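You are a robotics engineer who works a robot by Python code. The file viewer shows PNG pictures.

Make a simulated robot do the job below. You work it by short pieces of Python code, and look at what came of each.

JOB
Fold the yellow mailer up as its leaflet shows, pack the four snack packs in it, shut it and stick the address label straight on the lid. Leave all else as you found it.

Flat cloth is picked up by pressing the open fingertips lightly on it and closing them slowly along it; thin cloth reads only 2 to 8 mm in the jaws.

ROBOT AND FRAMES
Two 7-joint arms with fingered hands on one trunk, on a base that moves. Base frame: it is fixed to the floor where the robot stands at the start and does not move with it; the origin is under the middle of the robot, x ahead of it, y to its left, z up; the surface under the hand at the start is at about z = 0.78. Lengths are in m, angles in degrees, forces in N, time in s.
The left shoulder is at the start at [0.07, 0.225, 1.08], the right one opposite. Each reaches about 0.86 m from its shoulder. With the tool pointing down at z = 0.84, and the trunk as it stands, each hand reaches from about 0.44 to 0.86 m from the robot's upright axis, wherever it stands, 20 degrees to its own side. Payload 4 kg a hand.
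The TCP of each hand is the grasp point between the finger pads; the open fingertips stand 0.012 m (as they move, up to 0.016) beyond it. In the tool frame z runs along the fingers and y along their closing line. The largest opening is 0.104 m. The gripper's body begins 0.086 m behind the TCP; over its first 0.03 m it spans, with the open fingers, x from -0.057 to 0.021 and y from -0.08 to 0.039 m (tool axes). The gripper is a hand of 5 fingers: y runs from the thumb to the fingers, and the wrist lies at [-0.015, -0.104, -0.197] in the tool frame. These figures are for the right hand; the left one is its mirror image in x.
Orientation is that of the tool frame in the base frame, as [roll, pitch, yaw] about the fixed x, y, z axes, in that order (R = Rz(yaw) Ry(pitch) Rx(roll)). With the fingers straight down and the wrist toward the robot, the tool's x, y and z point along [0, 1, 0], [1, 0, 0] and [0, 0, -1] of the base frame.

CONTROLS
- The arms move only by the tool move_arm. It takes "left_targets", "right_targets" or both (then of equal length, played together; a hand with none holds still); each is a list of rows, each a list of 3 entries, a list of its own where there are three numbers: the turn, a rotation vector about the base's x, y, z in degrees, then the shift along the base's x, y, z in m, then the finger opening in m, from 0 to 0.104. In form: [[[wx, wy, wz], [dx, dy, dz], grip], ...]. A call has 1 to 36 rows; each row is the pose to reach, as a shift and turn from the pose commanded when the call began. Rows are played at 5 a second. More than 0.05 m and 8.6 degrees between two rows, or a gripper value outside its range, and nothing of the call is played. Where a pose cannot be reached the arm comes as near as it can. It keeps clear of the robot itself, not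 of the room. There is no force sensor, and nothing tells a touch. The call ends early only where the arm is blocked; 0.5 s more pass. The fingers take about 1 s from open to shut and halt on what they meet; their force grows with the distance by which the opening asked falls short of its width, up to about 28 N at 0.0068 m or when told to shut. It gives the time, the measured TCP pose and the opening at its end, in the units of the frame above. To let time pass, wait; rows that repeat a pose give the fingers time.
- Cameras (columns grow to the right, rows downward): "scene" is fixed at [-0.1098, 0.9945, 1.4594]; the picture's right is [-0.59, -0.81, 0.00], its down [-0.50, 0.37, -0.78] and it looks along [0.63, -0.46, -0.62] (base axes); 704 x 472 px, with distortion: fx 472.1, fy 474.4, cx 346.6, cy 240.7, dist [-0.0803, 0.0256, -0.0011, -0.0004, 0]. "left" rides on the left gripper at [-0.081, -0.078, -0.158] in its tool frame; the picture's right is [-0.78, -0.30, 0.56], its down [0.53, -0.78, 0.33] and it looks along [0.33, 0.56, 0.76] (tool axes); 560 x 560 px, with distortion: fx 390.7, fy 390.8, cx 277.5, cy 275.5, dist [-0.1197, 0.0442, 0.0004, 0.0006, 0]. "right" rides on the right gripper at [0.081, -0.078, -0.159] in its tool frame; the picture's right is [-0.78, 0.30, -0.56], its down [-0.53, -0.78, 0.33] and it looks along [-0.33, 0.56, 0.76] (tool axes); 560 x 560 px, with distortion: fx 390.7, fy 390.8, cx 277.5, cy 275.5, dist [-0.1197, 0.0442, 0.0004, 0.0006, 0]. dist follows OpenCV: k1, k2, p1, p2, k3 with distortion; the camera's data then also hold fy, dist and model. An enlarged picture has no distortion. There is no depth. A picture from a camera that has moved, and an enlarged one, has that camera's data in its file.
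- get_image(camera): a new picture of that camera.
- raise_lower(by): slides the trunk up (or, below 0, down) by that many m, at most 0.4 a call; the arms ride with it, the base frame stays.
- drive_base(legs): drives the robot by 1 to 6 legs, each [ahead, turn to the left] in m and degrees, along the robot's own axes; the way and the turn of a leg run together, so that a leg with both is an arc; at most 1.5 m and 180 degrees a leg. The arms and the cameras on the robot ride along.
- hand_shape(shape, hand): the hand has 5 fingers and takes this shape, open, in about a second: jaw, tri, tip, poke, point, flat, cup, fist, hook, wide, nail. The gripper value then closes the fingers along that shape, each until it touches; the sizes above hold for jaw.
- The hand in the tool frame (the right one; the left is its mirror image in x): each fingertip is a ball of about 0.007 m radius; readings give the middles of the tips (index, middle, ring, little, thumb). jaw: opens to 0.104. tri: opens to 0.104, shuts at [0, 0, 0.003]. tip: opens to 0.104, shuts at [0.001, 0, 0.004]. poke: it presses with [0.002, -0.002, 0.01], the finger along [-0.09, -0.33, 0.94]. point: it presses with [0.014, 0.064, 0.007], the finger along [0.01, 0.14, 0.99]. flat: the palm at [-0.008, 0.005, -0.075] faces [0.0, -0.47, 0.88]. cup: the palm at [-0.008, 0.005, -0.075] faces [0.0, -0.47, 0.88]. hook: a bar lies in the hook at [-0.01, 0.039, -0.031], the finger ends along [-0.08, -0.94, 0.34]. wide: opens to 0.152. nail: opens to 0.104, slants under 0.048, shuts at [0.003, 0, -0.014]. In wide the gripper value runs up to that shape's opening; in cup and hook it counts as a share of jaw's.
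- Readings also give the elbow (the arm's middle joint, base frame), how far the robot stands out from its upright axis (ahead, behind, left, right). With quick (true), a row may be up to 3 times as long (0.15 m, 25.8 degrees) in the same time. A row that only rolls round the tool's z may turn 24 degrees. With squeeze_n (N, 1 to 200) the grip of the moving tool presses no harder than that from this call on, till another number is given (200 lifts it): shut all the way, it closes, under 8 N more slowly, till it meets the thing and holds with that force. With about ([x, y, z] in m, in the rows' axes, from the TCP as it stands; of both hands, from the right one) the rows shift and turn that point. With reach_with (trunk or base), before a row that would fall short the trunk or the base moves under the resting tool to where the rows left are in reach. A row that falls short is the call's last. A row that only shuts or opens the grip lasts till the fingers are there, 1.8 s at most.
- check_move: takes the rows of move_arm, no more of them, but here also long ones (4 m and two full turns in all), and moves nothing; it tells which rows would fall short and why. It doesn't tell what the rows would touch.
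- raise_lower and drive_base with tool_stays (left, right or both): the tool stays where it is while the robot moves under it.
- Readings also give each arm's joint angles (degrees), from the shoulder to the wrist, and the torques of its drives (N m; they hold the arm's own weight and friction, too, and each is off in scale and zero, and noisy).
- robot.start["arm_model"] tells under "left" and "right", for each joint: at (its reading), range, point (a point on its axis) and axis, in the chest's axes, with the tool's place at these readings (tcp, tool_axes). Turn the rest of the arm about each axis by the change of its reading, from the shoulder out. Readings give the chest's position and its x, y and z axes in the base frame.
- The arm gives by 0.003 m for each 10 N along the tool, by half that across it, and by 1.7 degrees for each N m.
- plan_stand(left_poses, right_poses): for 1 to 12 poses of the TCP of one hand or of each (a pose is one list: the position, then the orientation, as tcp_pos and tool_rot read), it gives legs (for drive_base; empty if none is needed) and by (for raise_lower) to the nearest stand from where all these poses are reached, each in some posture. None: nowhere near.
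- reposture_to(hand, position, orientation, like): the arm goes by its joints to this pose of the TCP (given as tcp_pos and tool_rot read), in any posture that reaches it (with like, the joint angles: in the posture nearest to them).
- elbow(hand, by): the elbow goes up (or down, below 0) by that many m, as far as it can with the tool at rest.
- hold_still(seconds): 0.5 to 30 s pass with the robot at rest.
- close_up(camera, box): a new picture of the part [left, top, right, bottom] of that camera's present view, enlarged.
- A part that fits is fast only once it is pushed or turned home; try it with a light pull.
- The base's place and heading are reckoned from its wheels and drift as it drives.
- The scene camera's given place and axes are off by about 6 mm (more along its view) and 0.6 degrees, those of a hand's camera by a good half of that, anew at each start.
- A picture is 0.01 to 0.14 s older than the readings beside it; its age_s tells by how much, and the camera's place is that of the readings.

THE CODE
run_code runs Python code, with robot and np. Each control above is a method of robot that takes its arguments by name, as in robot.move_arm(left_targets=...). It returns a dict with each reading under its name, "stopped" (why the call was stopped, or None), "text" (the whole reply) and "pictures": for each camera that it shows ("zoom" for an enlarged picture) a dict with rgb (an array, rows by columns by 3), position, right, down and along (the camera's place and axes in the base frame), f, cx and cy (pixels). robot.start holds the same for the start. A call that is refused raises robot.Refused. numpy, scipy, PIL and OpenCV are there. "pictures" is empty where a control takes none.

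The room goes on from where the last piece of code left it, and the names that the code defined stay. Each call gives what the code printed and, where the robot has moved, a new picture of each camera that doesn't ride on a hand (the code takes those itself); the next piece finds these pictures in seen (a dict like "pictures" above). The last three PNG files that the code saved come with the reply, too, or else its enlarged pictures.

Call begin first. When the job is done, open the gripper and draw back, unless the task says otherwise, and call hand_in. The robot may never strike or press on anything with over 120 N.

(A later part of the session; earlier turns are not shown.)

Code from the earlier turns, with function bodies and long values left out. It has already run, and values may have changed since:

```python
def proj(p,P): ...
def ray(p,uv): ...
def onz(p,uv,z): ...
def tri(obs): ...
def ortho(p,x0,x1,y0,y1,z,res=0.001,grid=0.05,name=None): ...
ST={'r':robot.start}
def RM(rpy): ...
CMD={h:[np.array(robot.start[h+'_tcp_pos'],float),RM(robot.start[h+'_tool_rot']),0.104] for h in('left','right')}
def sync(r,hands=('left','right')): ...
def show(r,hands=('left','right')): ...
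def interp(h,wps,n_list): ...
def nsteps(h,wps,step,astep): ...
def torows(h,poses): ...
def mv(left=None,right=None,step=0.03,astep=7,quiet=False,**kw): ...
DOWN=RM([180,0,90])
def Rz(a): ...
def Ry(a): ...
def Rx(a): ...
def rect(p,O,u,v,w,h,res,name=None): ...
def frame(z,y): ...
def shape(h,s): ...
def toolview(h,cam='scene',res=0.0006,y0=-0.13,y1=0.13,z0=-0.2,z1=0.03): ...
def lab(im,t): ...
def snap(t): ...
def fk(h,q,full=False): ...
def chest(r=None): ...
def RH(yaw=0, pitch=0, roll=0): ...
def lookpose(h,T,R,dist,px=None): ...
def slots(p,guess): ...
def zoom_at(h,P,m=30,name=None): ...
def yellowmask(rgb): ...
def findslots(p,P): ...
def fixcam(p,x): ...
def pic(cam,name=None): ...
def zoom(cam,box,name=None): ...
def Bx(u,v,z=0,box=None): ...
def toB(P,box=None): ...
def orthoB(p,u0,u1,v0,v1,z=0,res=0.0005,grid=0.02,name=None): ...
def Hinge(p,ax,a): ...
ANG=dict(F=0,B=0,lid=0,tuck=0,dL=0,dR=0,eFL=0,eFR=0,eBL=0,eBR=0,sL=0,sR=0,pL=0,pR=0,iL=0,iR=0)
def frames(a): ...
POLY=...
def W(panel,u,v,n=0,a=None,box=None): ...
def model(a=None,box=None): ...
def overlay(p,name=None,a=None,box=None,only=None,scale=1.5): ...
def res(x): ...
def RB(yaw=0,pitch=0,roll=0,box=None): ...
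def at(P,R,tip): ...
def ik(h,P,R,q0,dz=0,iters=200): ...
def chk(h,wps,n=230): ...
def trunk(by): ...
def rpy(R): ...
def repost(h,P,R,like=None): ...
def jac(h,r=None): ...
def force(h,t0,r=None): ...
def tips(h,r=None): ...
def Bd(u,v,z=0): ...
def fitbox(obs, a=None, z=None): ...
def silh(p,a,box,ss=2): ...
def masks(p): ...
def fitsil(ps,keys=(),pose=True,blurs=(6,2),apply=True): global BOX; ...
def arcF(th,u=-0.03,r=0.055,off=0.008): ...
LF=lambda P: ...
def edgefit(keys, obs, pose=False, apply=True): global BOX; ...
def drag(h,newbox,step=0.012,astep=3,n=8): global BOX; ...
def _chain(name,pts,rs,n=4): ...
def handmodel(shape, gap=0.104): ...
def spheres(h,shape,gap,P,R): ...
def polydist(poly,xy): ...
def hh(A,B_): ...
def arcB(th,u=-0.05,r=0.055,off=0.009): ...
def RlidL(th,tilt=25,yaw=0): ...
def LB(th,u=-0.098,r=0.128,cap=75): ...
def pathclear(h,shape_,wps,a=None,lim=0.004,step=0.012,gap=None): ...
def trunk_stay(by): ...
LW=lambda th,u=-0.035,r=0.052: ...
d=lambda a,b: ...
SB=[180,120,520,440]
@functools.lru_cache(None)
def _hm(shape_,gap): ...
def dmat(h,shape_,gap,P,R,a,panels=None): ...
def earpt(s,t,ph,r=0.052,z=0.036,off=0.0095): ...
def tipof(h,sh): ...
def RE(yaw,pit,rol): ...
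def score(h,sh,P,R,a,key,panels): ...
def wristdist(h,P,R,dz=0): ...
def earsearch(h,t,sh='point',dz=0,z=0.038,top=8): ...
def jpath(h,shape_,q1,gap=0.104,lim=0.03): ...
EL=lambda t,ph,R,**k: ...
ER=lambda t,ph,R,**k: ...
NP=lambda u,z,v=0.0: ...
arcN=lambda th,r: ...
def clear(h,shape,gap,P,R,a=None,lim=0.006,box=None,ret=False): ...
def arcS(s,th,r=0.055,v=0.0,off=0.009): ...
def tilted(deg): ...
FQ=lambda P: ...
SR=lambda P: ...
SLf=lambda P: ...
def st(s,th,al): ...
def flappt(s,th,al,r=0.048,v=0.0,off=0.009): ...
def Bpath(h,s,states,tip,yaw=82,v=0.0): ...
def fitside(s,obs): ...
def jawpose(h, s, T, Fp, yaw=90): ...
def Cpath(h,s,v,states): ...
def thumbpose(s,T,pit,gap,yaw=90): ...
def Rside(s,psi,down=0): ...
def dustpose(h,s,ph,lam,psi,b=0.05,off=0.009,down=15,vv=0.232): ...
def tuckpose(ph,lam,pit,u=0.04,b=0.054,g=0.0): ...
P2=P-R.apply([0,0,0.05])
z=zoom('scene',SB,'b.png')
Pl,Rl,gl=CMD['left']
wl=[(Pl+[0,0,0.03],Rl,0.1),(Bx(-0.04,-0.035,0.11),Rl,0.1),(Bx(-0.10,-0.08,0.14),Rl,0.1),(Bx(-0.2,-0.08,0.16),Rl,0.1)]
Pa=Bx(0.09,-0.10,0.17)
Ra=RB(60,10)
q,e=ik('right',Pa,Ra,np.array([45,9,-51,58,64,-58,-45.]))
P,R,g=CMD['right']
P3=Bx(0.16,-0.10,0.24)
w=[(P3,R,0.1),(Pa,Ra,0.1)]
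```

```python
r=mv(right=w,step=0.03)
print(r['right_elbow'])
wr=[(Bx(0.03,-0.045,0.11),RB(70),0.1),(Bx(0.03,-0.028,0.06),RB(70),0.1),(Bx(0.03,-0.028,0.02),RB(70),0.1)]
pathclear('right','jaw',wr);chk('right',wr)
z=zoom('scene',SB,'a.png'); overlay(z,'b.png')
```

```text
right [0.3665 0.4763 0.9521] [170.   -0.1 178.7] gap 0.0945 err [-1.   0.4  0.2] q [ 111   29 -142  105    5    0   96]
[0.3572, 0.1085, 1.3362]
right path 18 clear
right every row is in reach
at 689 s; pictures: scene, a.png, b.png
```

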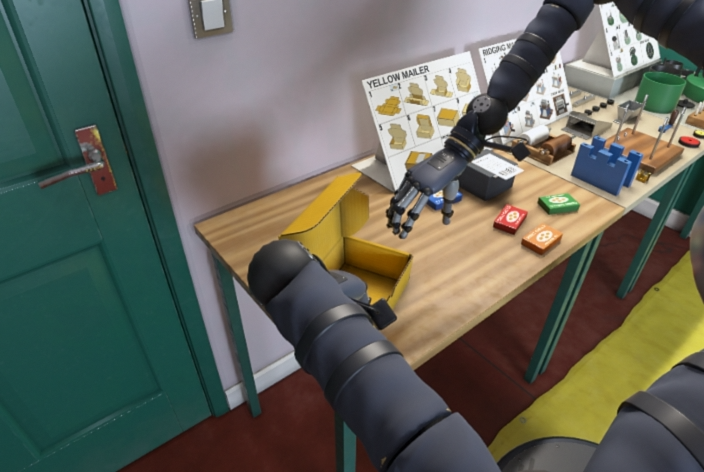

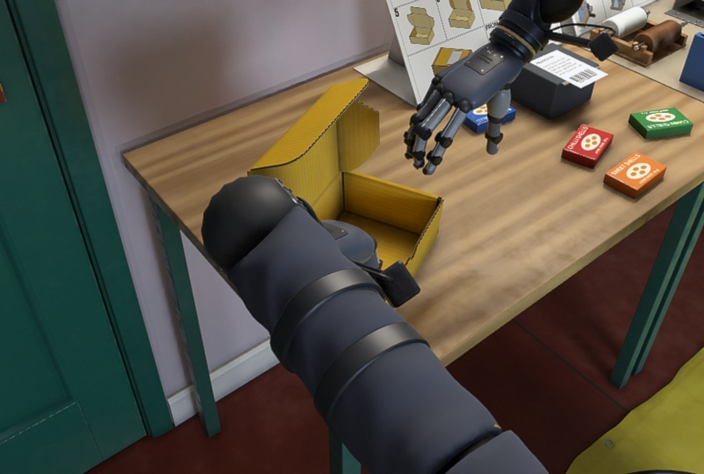

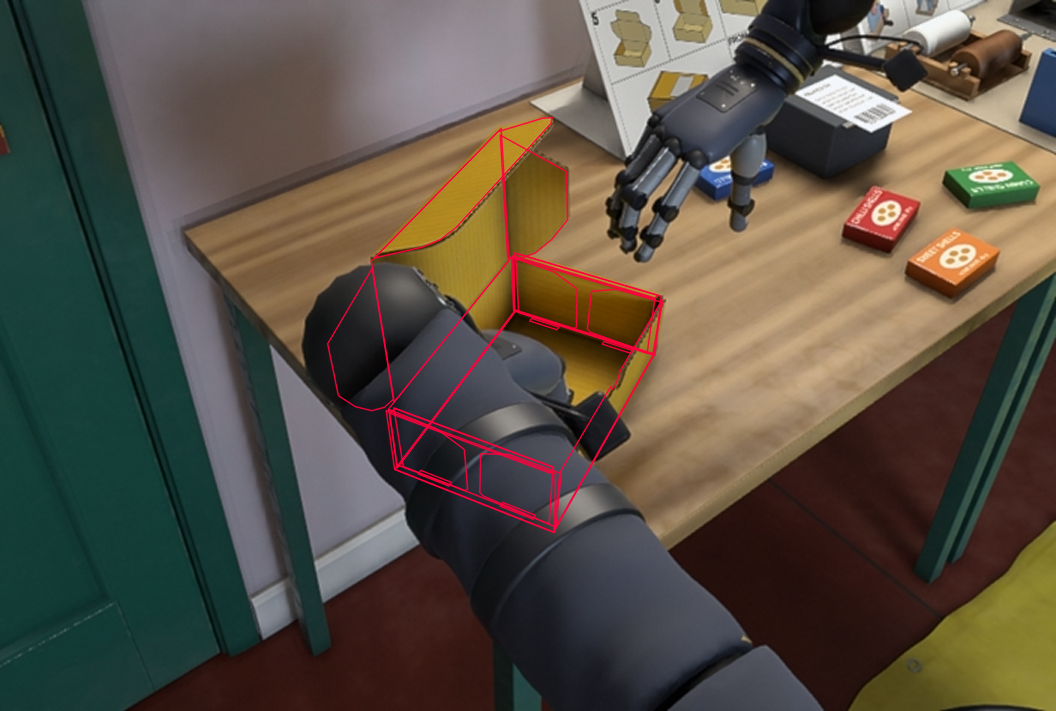

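```python
r=robot.elbow(hand='right',by=-0.15); ST['r']=r; show(r,['right']); print(r['right_elbow'])
STD=[(0,-3,0),(10,5,4),(25,11,12),(45,10,24),(65,6,37),(90,0,50),(110,-3,60),(128,-6,68)]
Rr=('jaw',0.1,Bx(0.03,-0.028,0.007),RB(70))
q=np.array(r['left_joint angles'])
for ph,lam,psi in STD:
    w_,a=dustpose('left',-1,ph,lam,psi,down=20)
    q,e=ik('left',w_[0],w_[1],q)
    print(ph,np.round(toB(w_[0]),3),clear('left','jaw',0.104,w_[0],w_[1],a=a,lim=0.006),'|',hh(('jaw',0.104,w_[0],w_[1]),Rr),'|',clear('right',*Rr,a=a,lim=0.006)[60:],np.round(q),round(e,1))
```

```text
right [0.3668 0.4766 0.9521] [170.1  -0.2 178.7] gap 0.0945 err [-0.7  0.7  0.2] q [ 80  44 -98 106  78 -31   1]
[0.3538, 0.0357, 1.1951]
0 [-0.157  0.032  0.16 ] indexT-dL:0 middleT-dL:2 ringT-dL:2 | thumbT/index0 149 | 2 ringT-base:0 [ 38.  44. -45.  70. 131. -34.  -5.] 0.0
10 [-0.154  0.011  0.161] middleT-dL:1 ringT-dL:1 indexT-dL:1 | thumbT/index0 145 | 2 ringT-base:0 wrist1-dR:6 [ 33.  49. -47.  81. 131. -25.  -1.] 0.0
25 [-0.144 -0.01   0.157] ringT-dL:0 middleT-dL:0 indexT-dL:2 | thumbT/index0 132 | ndexT-table:-2 ringT-base:0 palm0-dR:3 [ 34.  55. -57.  93. 131.  -5.   5.] 0.0
45 [-0.125 -0.021  0.155] indexT-dL:1 middleT-dL:1 ringT-dL:3 | thumbT/index0 107 | ndexT-table:-2 ringT-base:0 palm0-dR:4 [ 39.  57. -70. 103. 148.  21.  -6.] 0.0
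65 [-0.1   -0.021  0.157] indexT-dL:-0 middleT-dL:2 ringT-dL:6 | thumbT/palmT 79 | 2 ringT-base:0 wrist1-dR:4 [ 38.  50. -71. 109. 153.  44. -12.] 0.0
90 [-0.07  -0.012  0.162] indexT-dL:-1 middleT-dL:2 | thumbT/palm1 51 | 2 ringT-base:0 [ 37.  39. -71. 108. 153.  65. -16.] 0.0
110 [-0.046  0.001  0.164] indexT-dL:-2 middleT-dL:3 | thumbT/palm1 36 | 2 ringT-base:0 [ 38.  28. -70. 103. 151.  78. -17.] 0.0
128 [-0.027  0.018  0.166] indexT-dL:-2 middleT-dL:2 | thumbT/wristT 31 | 2 ringT-base:0 [ 39.  19. -69.  95. 149.  86. -17.] 0.0
at 692 s; pictures: scene
```

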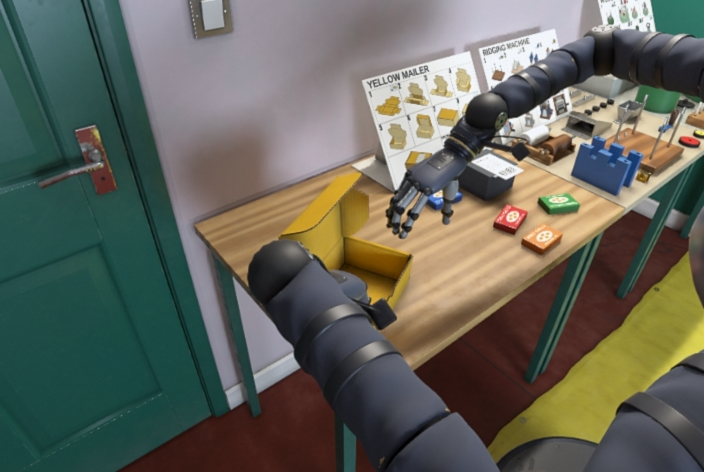

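```python
wr=[(Bx(0.022,-0.045,0.11),RB(70),0.1),(Bx(0.022,-0.034,0.06),RB(70),0.1),(Bx(0.022,-0.034,0.02),RB(70),0.1)]
pathclear('right','jaw',wr);
w0,a0=dustpose('left',-1,-8,-3,0,down=20)
pre=(w0[0]-w0[1].apply([0,0,0.06]),w0[1],0.104)
wl=[(Bx(-0.24,-0.04,0.18),RB(-91,35),0.104),pre]
pathclear('left','jaw',wl);rr=chk('left',wl)
if 'every row' in rr['text']:
    r=mv(left=wl,step=0.03); print(r['left_elbow'])
    r=mv(right=wr,step=0.02)
    r=mv(right=(Bx(0.022,-0.034,0.007),RB(70),0.1),step=0.004)
z=zoom('scene',SB,'a.png'); p=pic('left'); overlay(p,'b.png');p=pic('right'); overlay(p,'c.png')
```

```text
right path 18 clear
left path 27 clear
left every row is in reach
left [0.3431 0.8076 0.9624] [179.9  70.2 118.4] gap 0.1018 err [-1.3  0.2  0.4] q [ 41  48 -46  65 139 -42 -10]
[-0.1182, 0.8062, 1.0773]
right [0.392  0.5684 0.8012] [ 180.     0.2 -171.4] gap 0.0945 err [-0.8  1.2 -0.7] q [ 67  15 -96  62  98 -37 -36]
right [0.3917 0.5692 0.7933] [ 179.3    0.2 -171.4] gap 0.0945 err [-1.1  2.   4.4] q [ 65  15 -95  60  98 -36 -39]
at 701 s; pictures: scene, a.png, b.png, c.png
```

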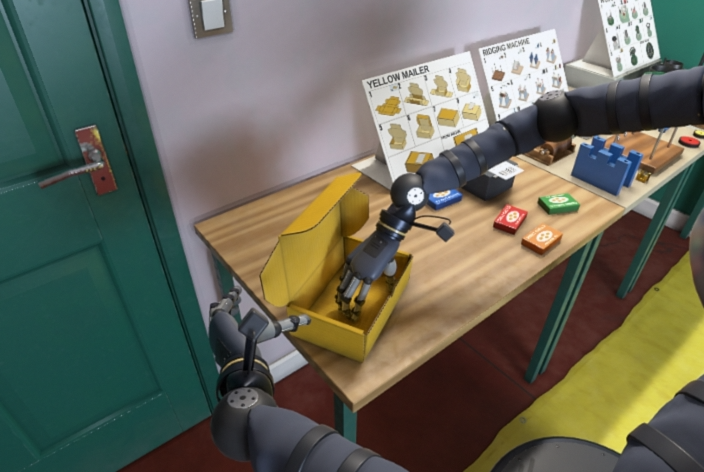

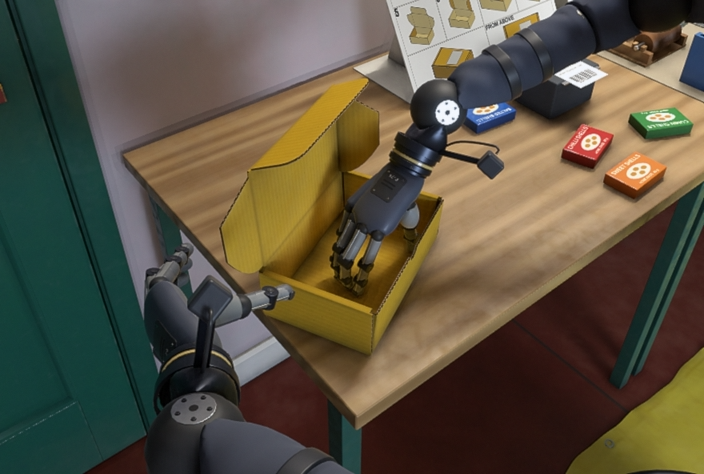

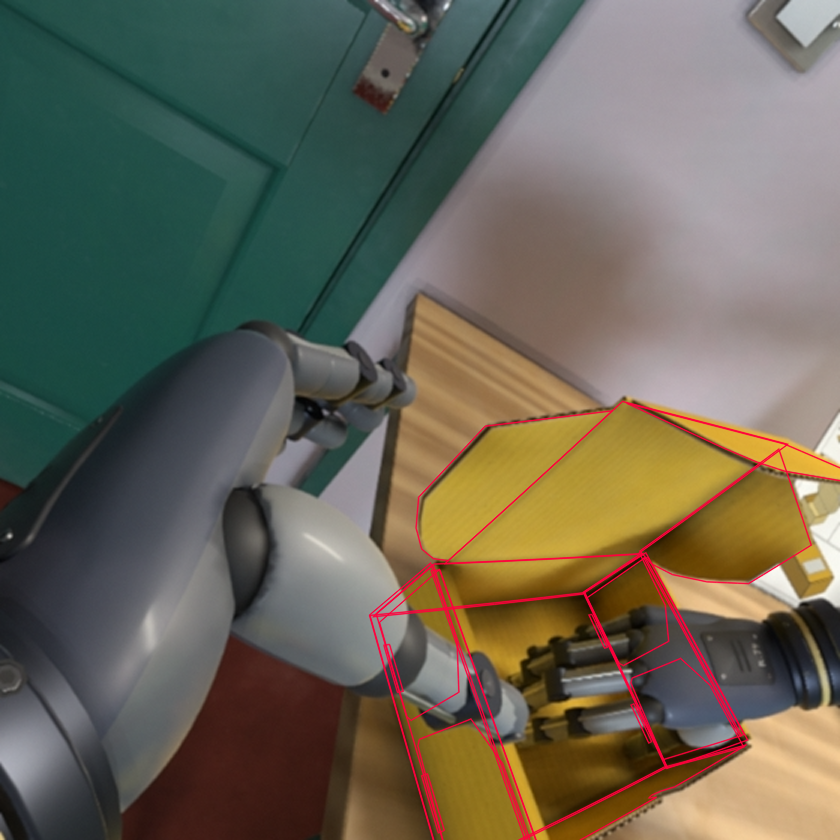

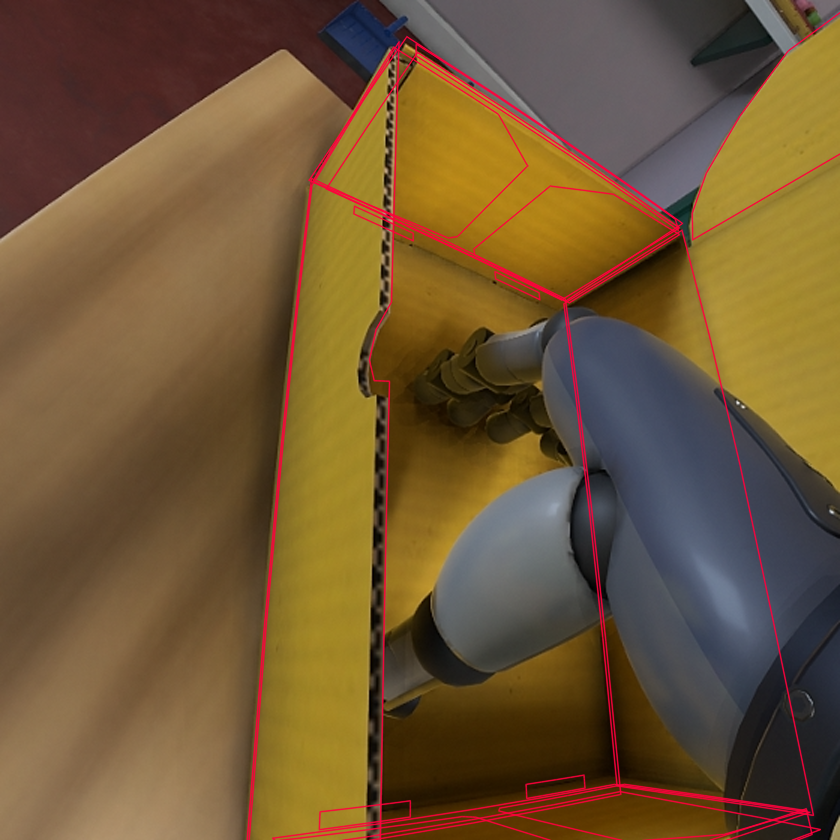

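```python
wd=[dustpose('left',-1,*s,down=20)[0] for s in STD]
rr=chk('left',[w0]+wd)
if 'every row' in rr['text']:
    r=mv(left=[w0],step=0.015)
    r=mv(left=wd[:5],step=0.008,astep=3.5); print(r['left_elbow'])
ANG.update(dL=65,lid=6)
z=zoom('scene',SB); overlay(z,'a.png'); p=pic('right'); overlay(p,'c.png'); p2=pic('left'); overlay(p2,'b.png')
```

```text
left every row is in reach
left [0.3692 0.7561 0.9421] [179.5  70.2 117.9] gap 0.1018 err [-2.2 -1.9  0.6] q [ 40  44 -48  68 135 -35  -8]
left [0.3431 0.682  0.9381] [-179.5   70.1  156.4] gap 0.101 err [-2.1  1.4 -0.7] q [ 44  51 -80 109 152  46  -6]
[-0.1294, 0.8128, 1.0829]
at 706 s; pictures: scene, a.png, c.png, b.png
```

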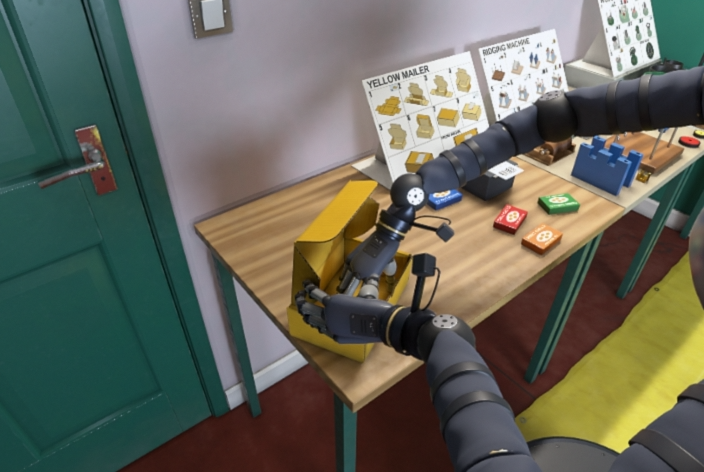

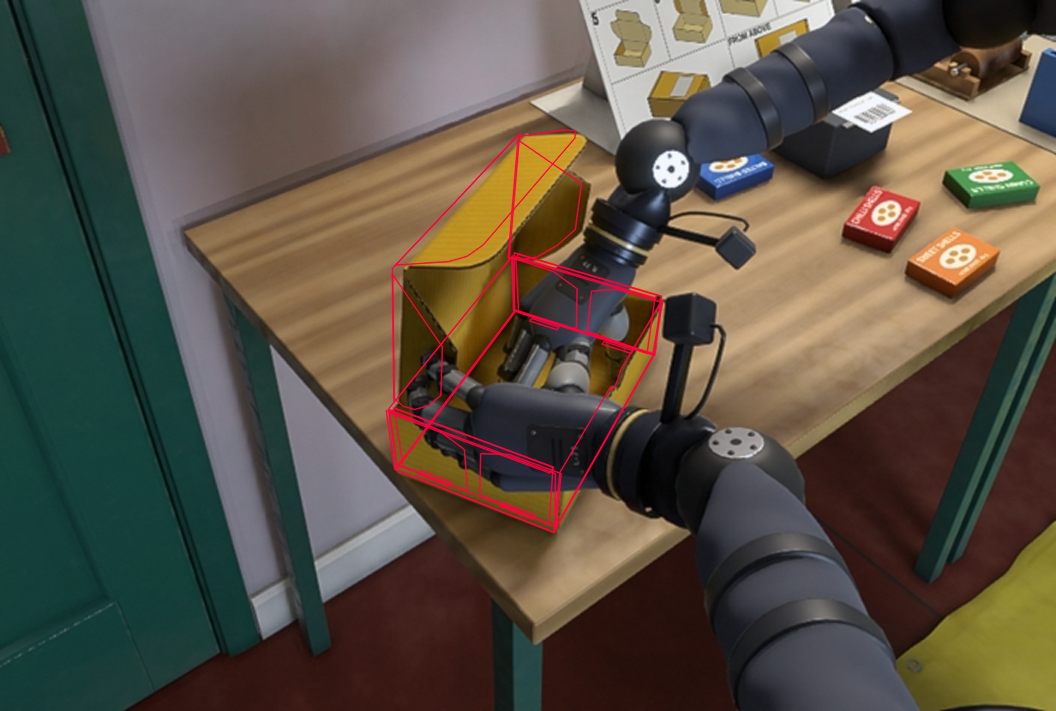

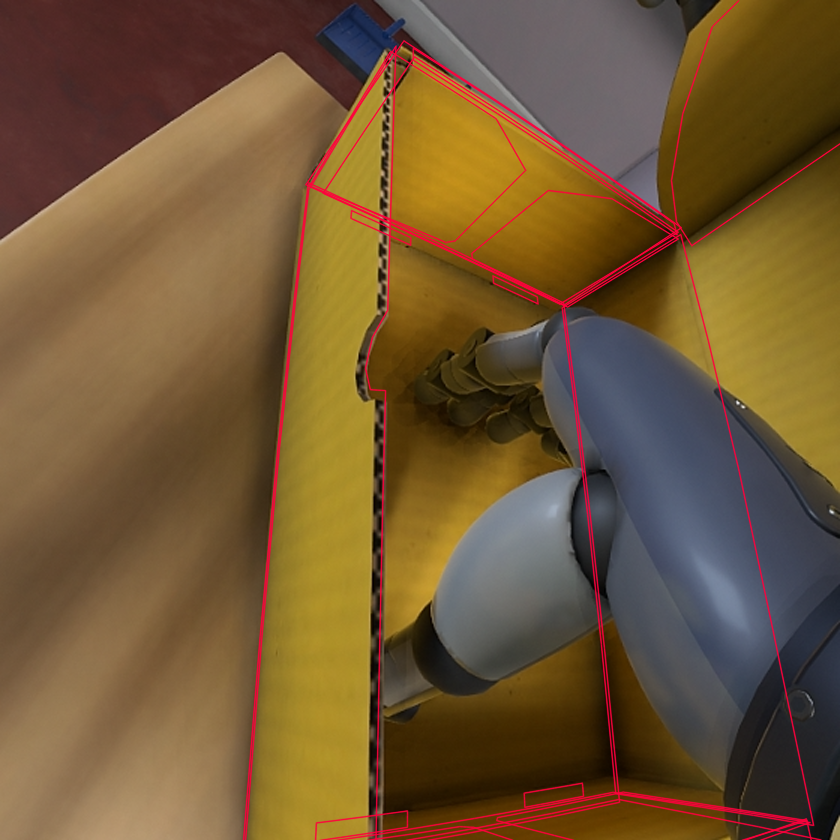

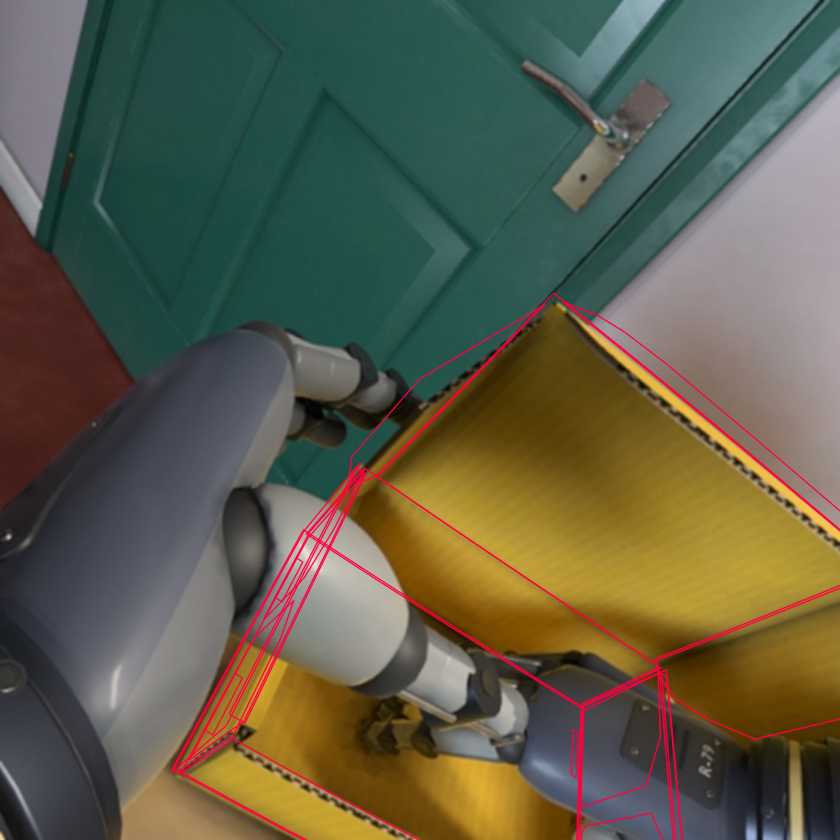

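```python
r=mv(left=wd[5:],step=0.008,astep=3.5); print(r['left_elbow'])
ANG.update(dL=130,lid=-5)
z=zoom('scene',SB); overlay(z,'a.png'); p=pic('right'); overlay(p,'c.png'); p2=pic('left'); overlay(p2,'b.png')
```

```text
left [0.4119 0.6356 0.9476] [ 179.8   69.9 -173.5] gap 0.1013 err [-2.6  0.2  0. ] q [ 41  19 -71  95 150  86 -16]
[-0.008, 0.6989, 1.0028]
at 709 s; pictures: scene, a.png, c.png, b.png
```

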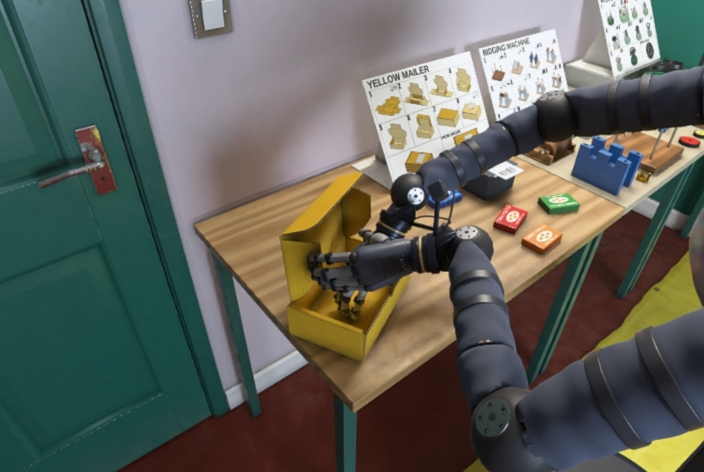

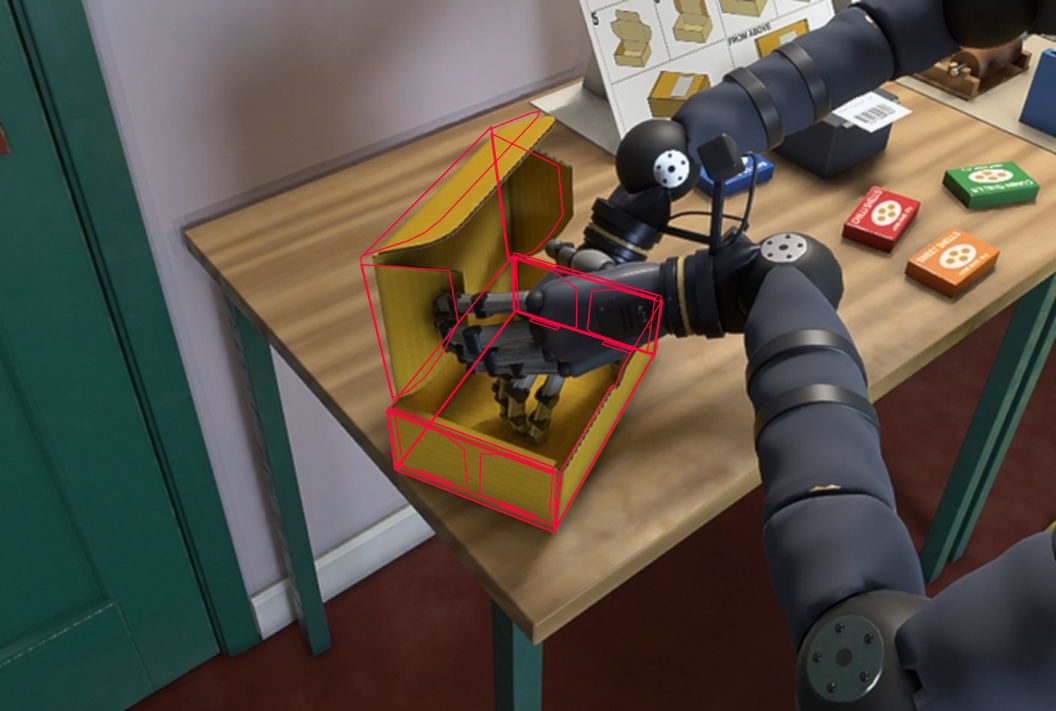

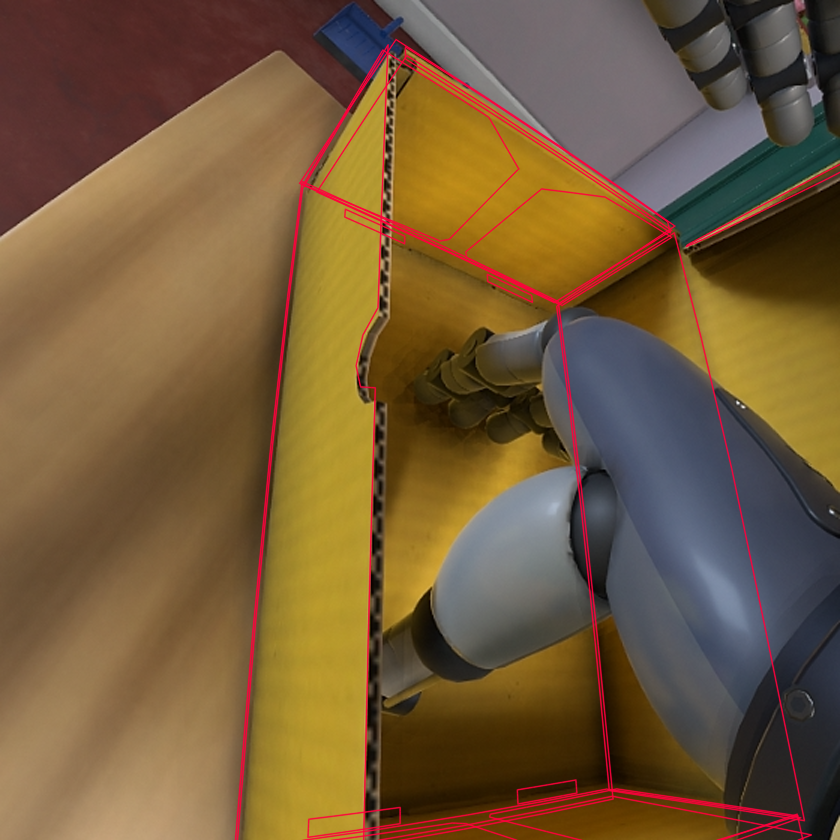

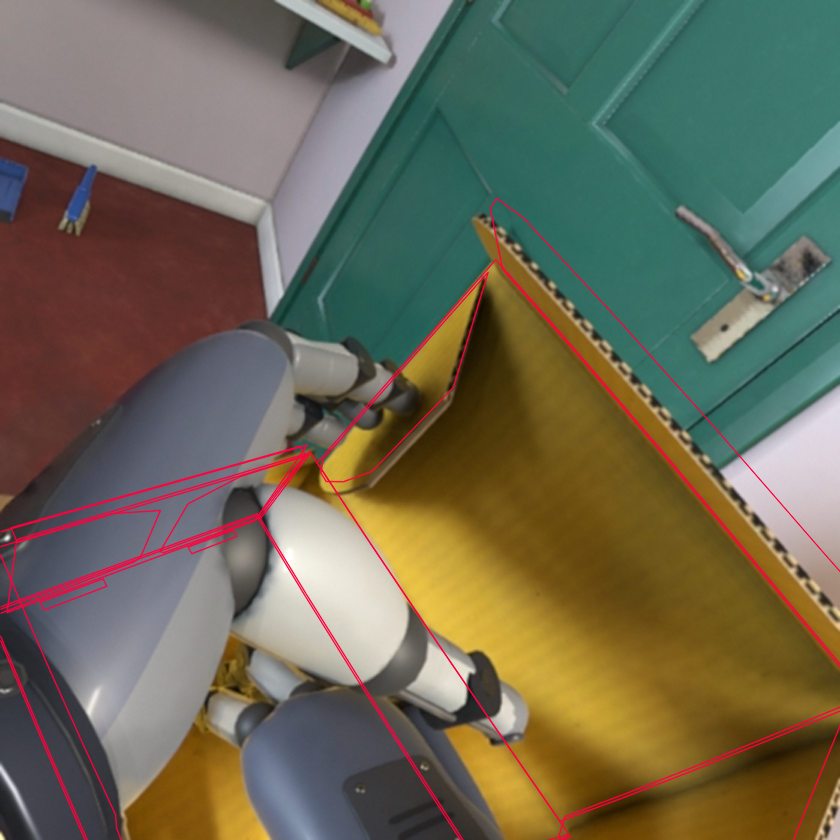

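```python
wrel=[dustpose('left',-1,*s,down=20)[0] for s in [(115,-2,60),(100,-2,54),(85,-2,48),(68,-2,44)]]
r=mv(left=wrel,step=0.008,astep=3.5)
P,R,g=CMD['left']
ANG.update(dL=90,lid=0)
w=[(P-R.apply([0,0,0.07]),R,g)]
pathclear('left','jaw',w)
r=mv(left=w,step=0.02)
z=zoom('scene',SB); p2=pic('left')
fitsil([z,p2],['lid','tuck','dR','dL'],pose=True)
overlay(z,'a.png');  overlay(p2,'b.png')
```

```text
left [0.3605 0.6805 0.9454] [179.2  70.2 161.8] gap 0.1031 err [-1.4 -0.3  0.5] q [ 39  45 -72 108 154  54 -14]
left path 6 clear
left [0.2977 0.7021 0.9678] [179.2  70.2 161.9] gap 0.1031 err [-1.4  1.7 -1.1] q [ 37  58 -72 120 154  55 -10]
box [0.414  0.601  0.7819] 28.4 {'lid': np.float64(2.3), 'tuck': np.float64(65.8), 'dR': np.float64(89.3), 'dL': np.float64(73.7)} res 2491.1
at 714 s; pictures: scene, a.png, b.png
```

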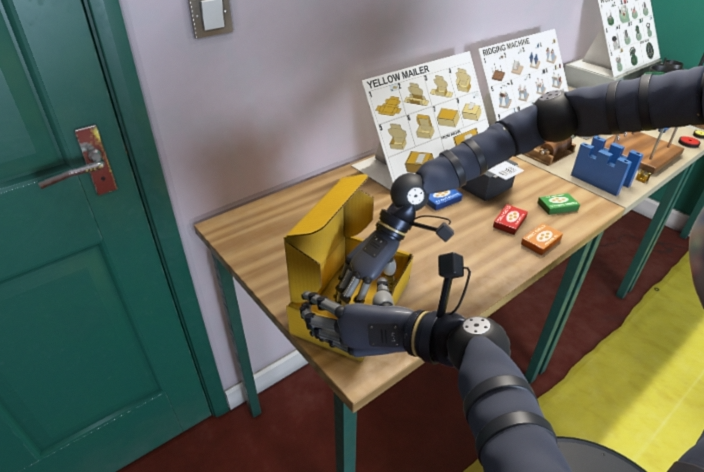

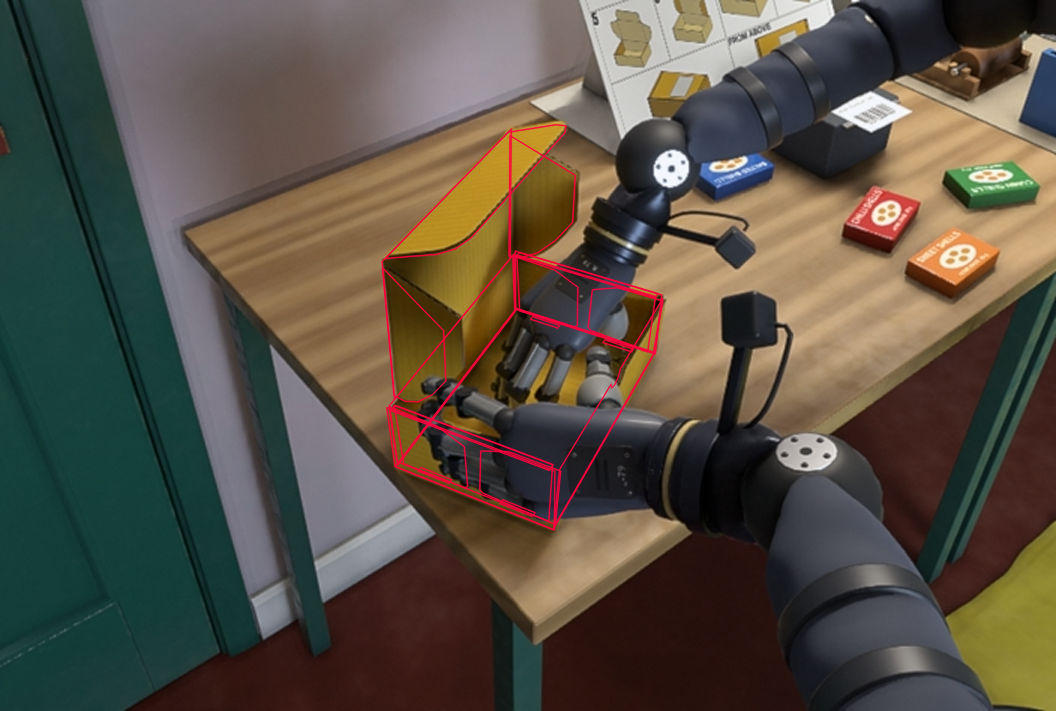

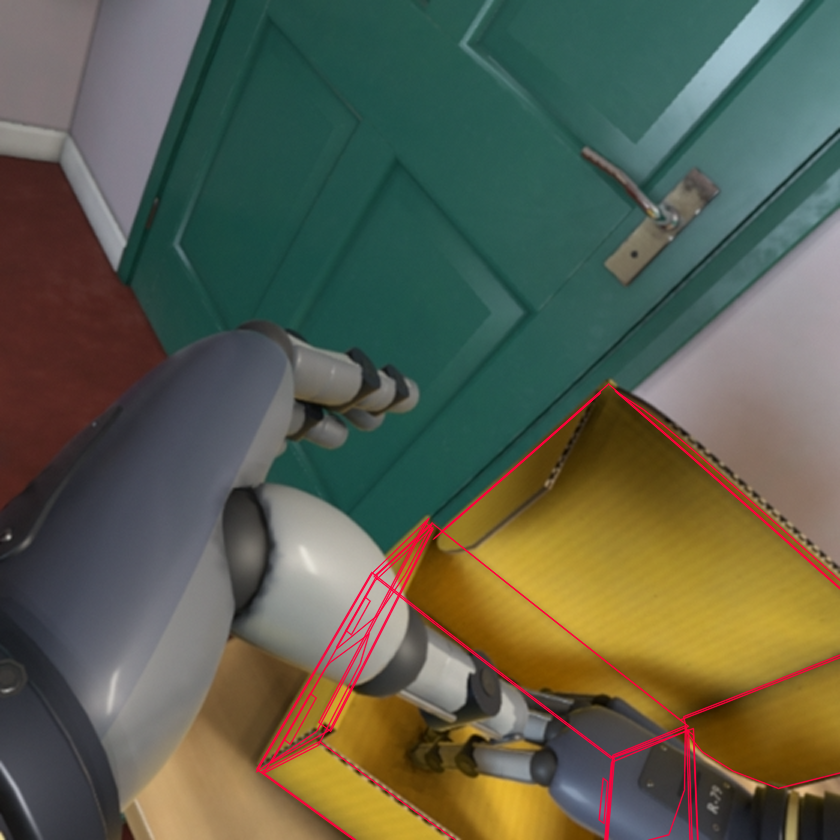

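```python
print(np.round(POLY['dL'],4)); print(np.round(POLY['tuck'],4)); print(np.round(POLY['F'],4))
for d in (86,90,94,98,102):
    a=dict(ANG,dL=d); M=model(a)['dL']
    print(d,np.round((proj(p2,M)+0.5)*1.5-0.5).astype(int).tolist()[:8],'\n   ',np.round((proj(z,M)+0.5)*1.5-0.5).astype(int).tolist()[:8])
ANG['dL']=95
overlay(z,'a.png',only=['dL','dR','lid']);  overlay(p2,'b.png',only=['dL','dR','lid'])
```

```text
[[-0.1045  0.15  ]
 [-0.118   0.153 ]
 [-0.134   0.164 ]
 [-0.152   0.185 ]
 [-0.168   0.211 ]
 [-0.168   0.262 ]
 [-0.1045  0.2845]]
[[-0.0995  0.291 ]
 [ 0.0995  0.291 ]
 [ 0.0995  0.34  ]
 [ 0.094   0.353 ]
 [ 0.08    0.359 ]
 [-0.08    0.359 ]
 [-0.094   0.353 ]
 [-0.0995  0.34  ]]
[[-0.1125 -0.0745]
 [-0.1125 -0.1465]
 [-0.0105 -0.1465]
 [-0.007  -0.139 ]
 [ 0.     -0.136 ]
 [ 0.007  -0.139 ]
 [ 0.0105 -0.1465]
 [ 0.1125 -0.1465]
 [ 0.1125 -0.0745]]
86 [[446, 528], [441, 539], [441, 546], [451, 549], [470, 544], [541, 486], [600, 392]] 
    [[394, 395], [407, 399], [423, 397], [440, 386], [457, 370], [455, 320], [382, 267]]
90 [[446, 528], [442, 540], [444, 549], [456, 553], [477, 550], [549, 493], [600, 392]] 
    [[394, 395], [407, 398], [424, 395], [443, 384], [460, 367], [458, 316], [382, 267]]
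94 [[446, 528], [443, 540], [447, 551], [461, 556], [485, 555], [557, 499], [600, 392]] 
    [[393, 395], [408, 397], [425, 393], [444, 381], [462, 363], [461, 313], [382, 267]]
98 [[446, 528], [444, 541], [450, 553], [466, 560], [492, 560], [565, 505], [600, 392]] 
    [[393, 395], [408, 396], [426, 392], [446, 378], [464, 359], [463, 309], [382, 267]]
102 [[446, 528], [446, 542], [453, 554], [471, 562], [499, 564], [573, 510], [600, 392]] 
    [[393, 395], [409, 396], [427, 390], [447, 375], [466, 355], [465, 305], [382, 267]]
at 714 s; pictures: a.png, b.png
```

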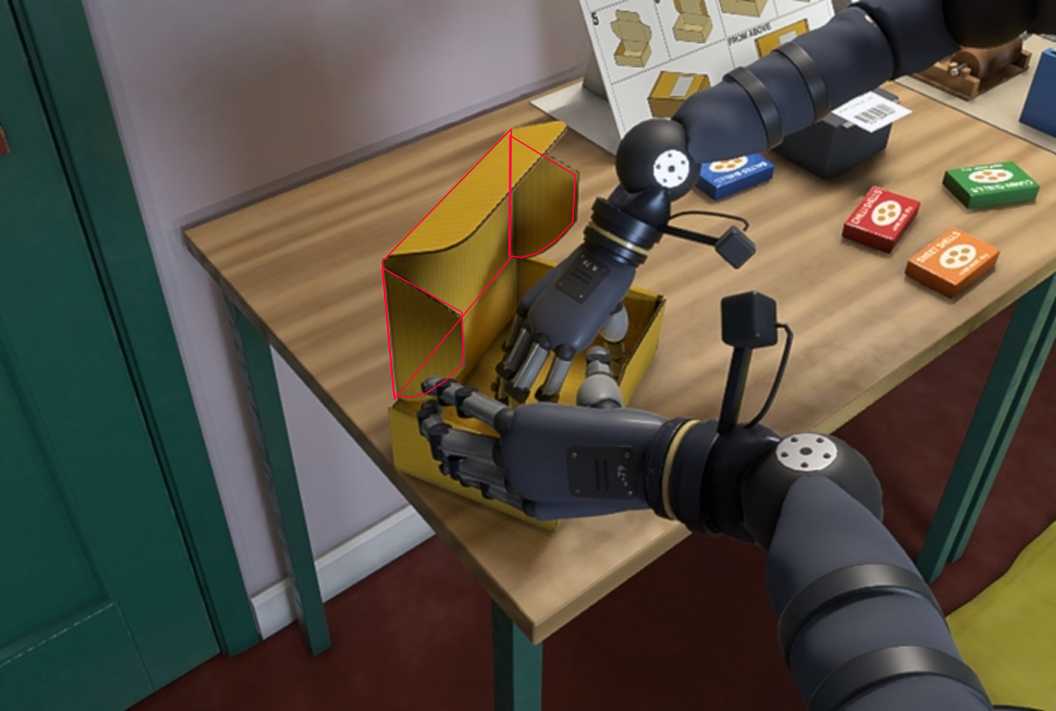

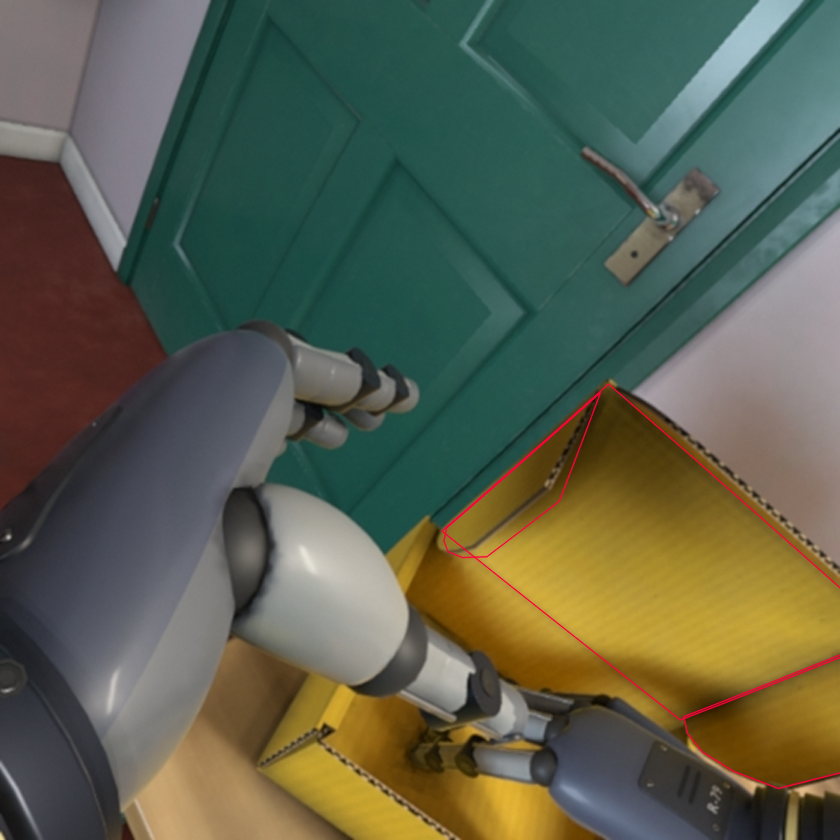

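```python
ANG.update(dL=90,dR=90)
wl=[(Bx(-0.23,-0.06,0.20),Rside(-1,10,25),0.104),(Bx(-0.25,-0.06,0.22),RB(-80,30),0.104),(np.array([0.24,0.80,1.02]),Rz(-10)*Ry(-10)*DOWN,0.104)]
pathclear('left','jaw',wl);rr=chk('left',wl)
wr=[(Bx(0.022,-0.034,0.05),RB(70),0.1),(Bx(0.022,-0.05,0.12),RB(70),0.1),(Bx(0.03,-0.09,0.13),RB(0),0.1)]
pathclear('right','jaw',wr);r2=chk('right',wr)
if 'every row' in rr['text'] and 'every row' in r2['text']:
    r=mv(left=wl,step=0.03); r=mv(right=wr,step=0.025)
z=zoom('scene',SB); p=pic('right'); p2=pic('left')
fitsil([z,p],['lid','tuck'],pose=True)
overlay(z,'a.png');  overlay(p,'b.png')
for g in (0.04,):
    print(clear('right','tri',g,Bx(0.035,-0.0755,0.048),RB(0)))
```

```text
left path 38 clear
left every row is in reach
right path 24 clear
right every row is in reach
left [0.239  0.8018 1.0204] [169.9  -0.1  80.2] gap 0.1031 err [-1.   1.8  0.4] q [ 46  69 -44 107  82 -50  -7]
right [0.3468 0.5323 0.9123] [179.9  -0.1 118.1] gap 0.0953 err [-2.3  0.5  0.4] q [ 76  19 -97 102  37 -79  90]
box [0.414  0.6009 0.7819] 28.48 {'lid': np.float64(2.3), 'tuck': np.float64(66.5)} res 4677.8
ring2-F:5
at 723 s; pictures: scene, a.png, b.png
```

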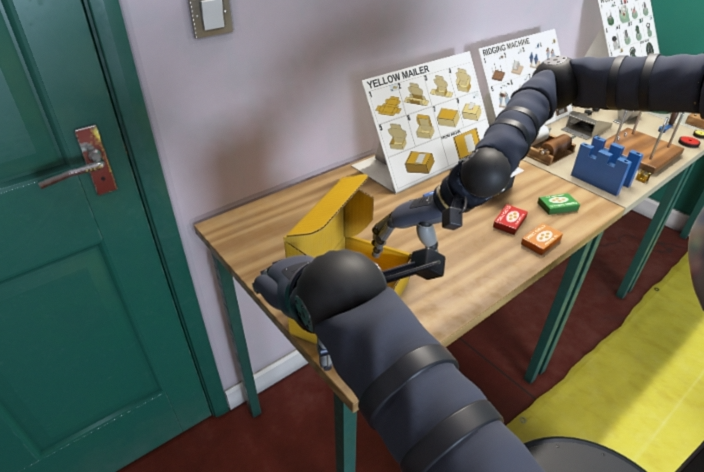

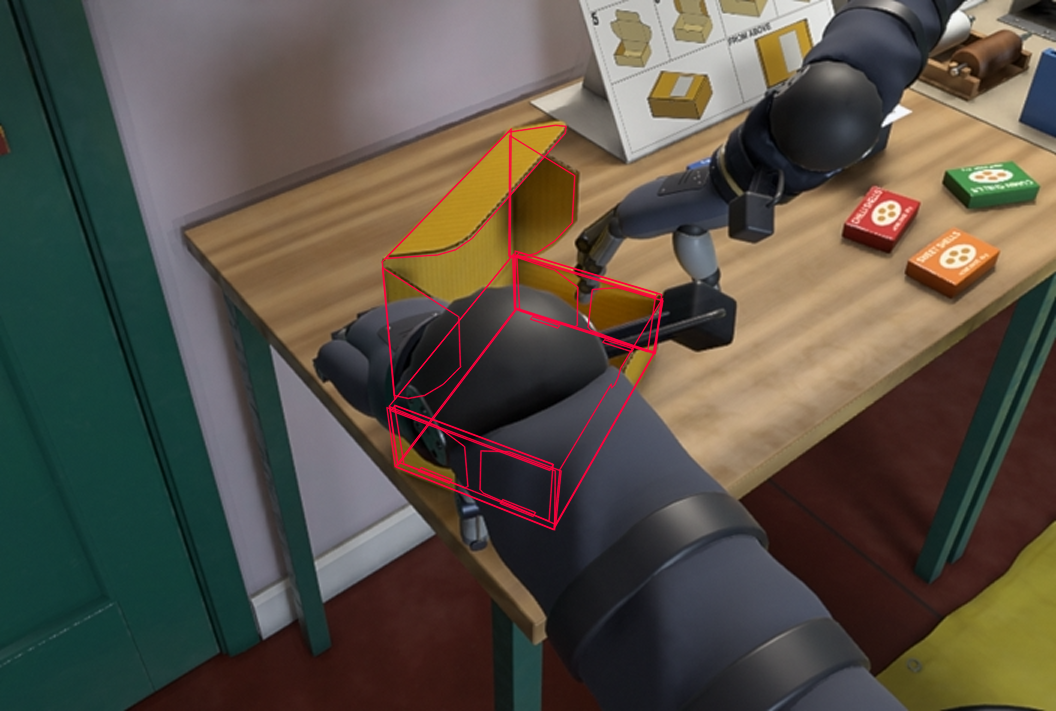

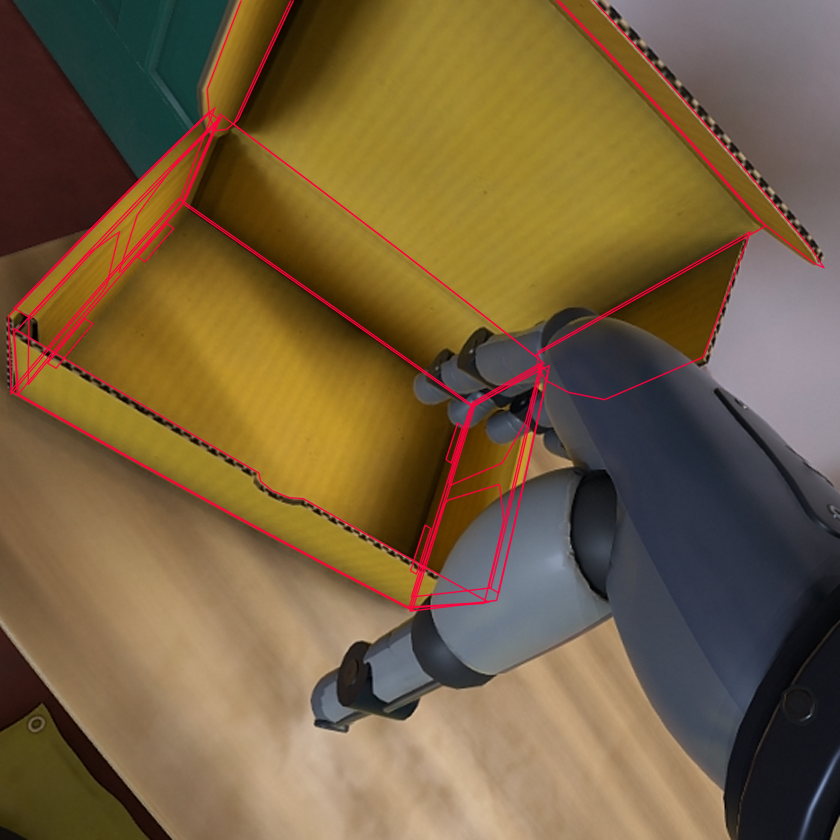

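```python
shape('right','tri')
R=RB(0)
w=[(Bx(0.025,-0.0765,0.11),R,0.05),(Bx(0.025,-0.0765,0.049),R,0.05)]
pathclear('right','tri',w)
r=mv(right=w,step=0.02)
r=mv(right=[(None,None,0.02),(None,None,0.0)],squeeze_n=20)
NB={'c':np.array([0.405,0.50,0.7819]),'a':60.0}
r=drag('right',NB)
z=zoom('scene',[180,120,560,440]); p=pic('right')
fitsil([z,p],[],pose=True)
overlay(z,'a.png');  overlay(p,'b.png')
```

```text
right path 9 clear
right [0.3569 0.542  0.8288] [-179.9    0.1  118.4] gap 0.0484 err [-1.8 -0.4 -2.1] q [  69   15 -102   90   30  -70   91]
right [0.3567 0.5418 0.8291] [-179.9    0.   118.4] gap 0.0007 err [-2.  -0.6 -1.8] q [  69   16 -102   90   30  -70   91]
right [0.388  0.4203 0.8293] [180.   -0.1 149.8] gap 0.0 err [-0.4 -0.9 -1.6] q [  77   41 -113  104   35  -37   60]
box [0.4022 0.4967 0.7819] 61.04 {} res 3512.2
at 731 s; pictures: scene, a.png, b.png
```

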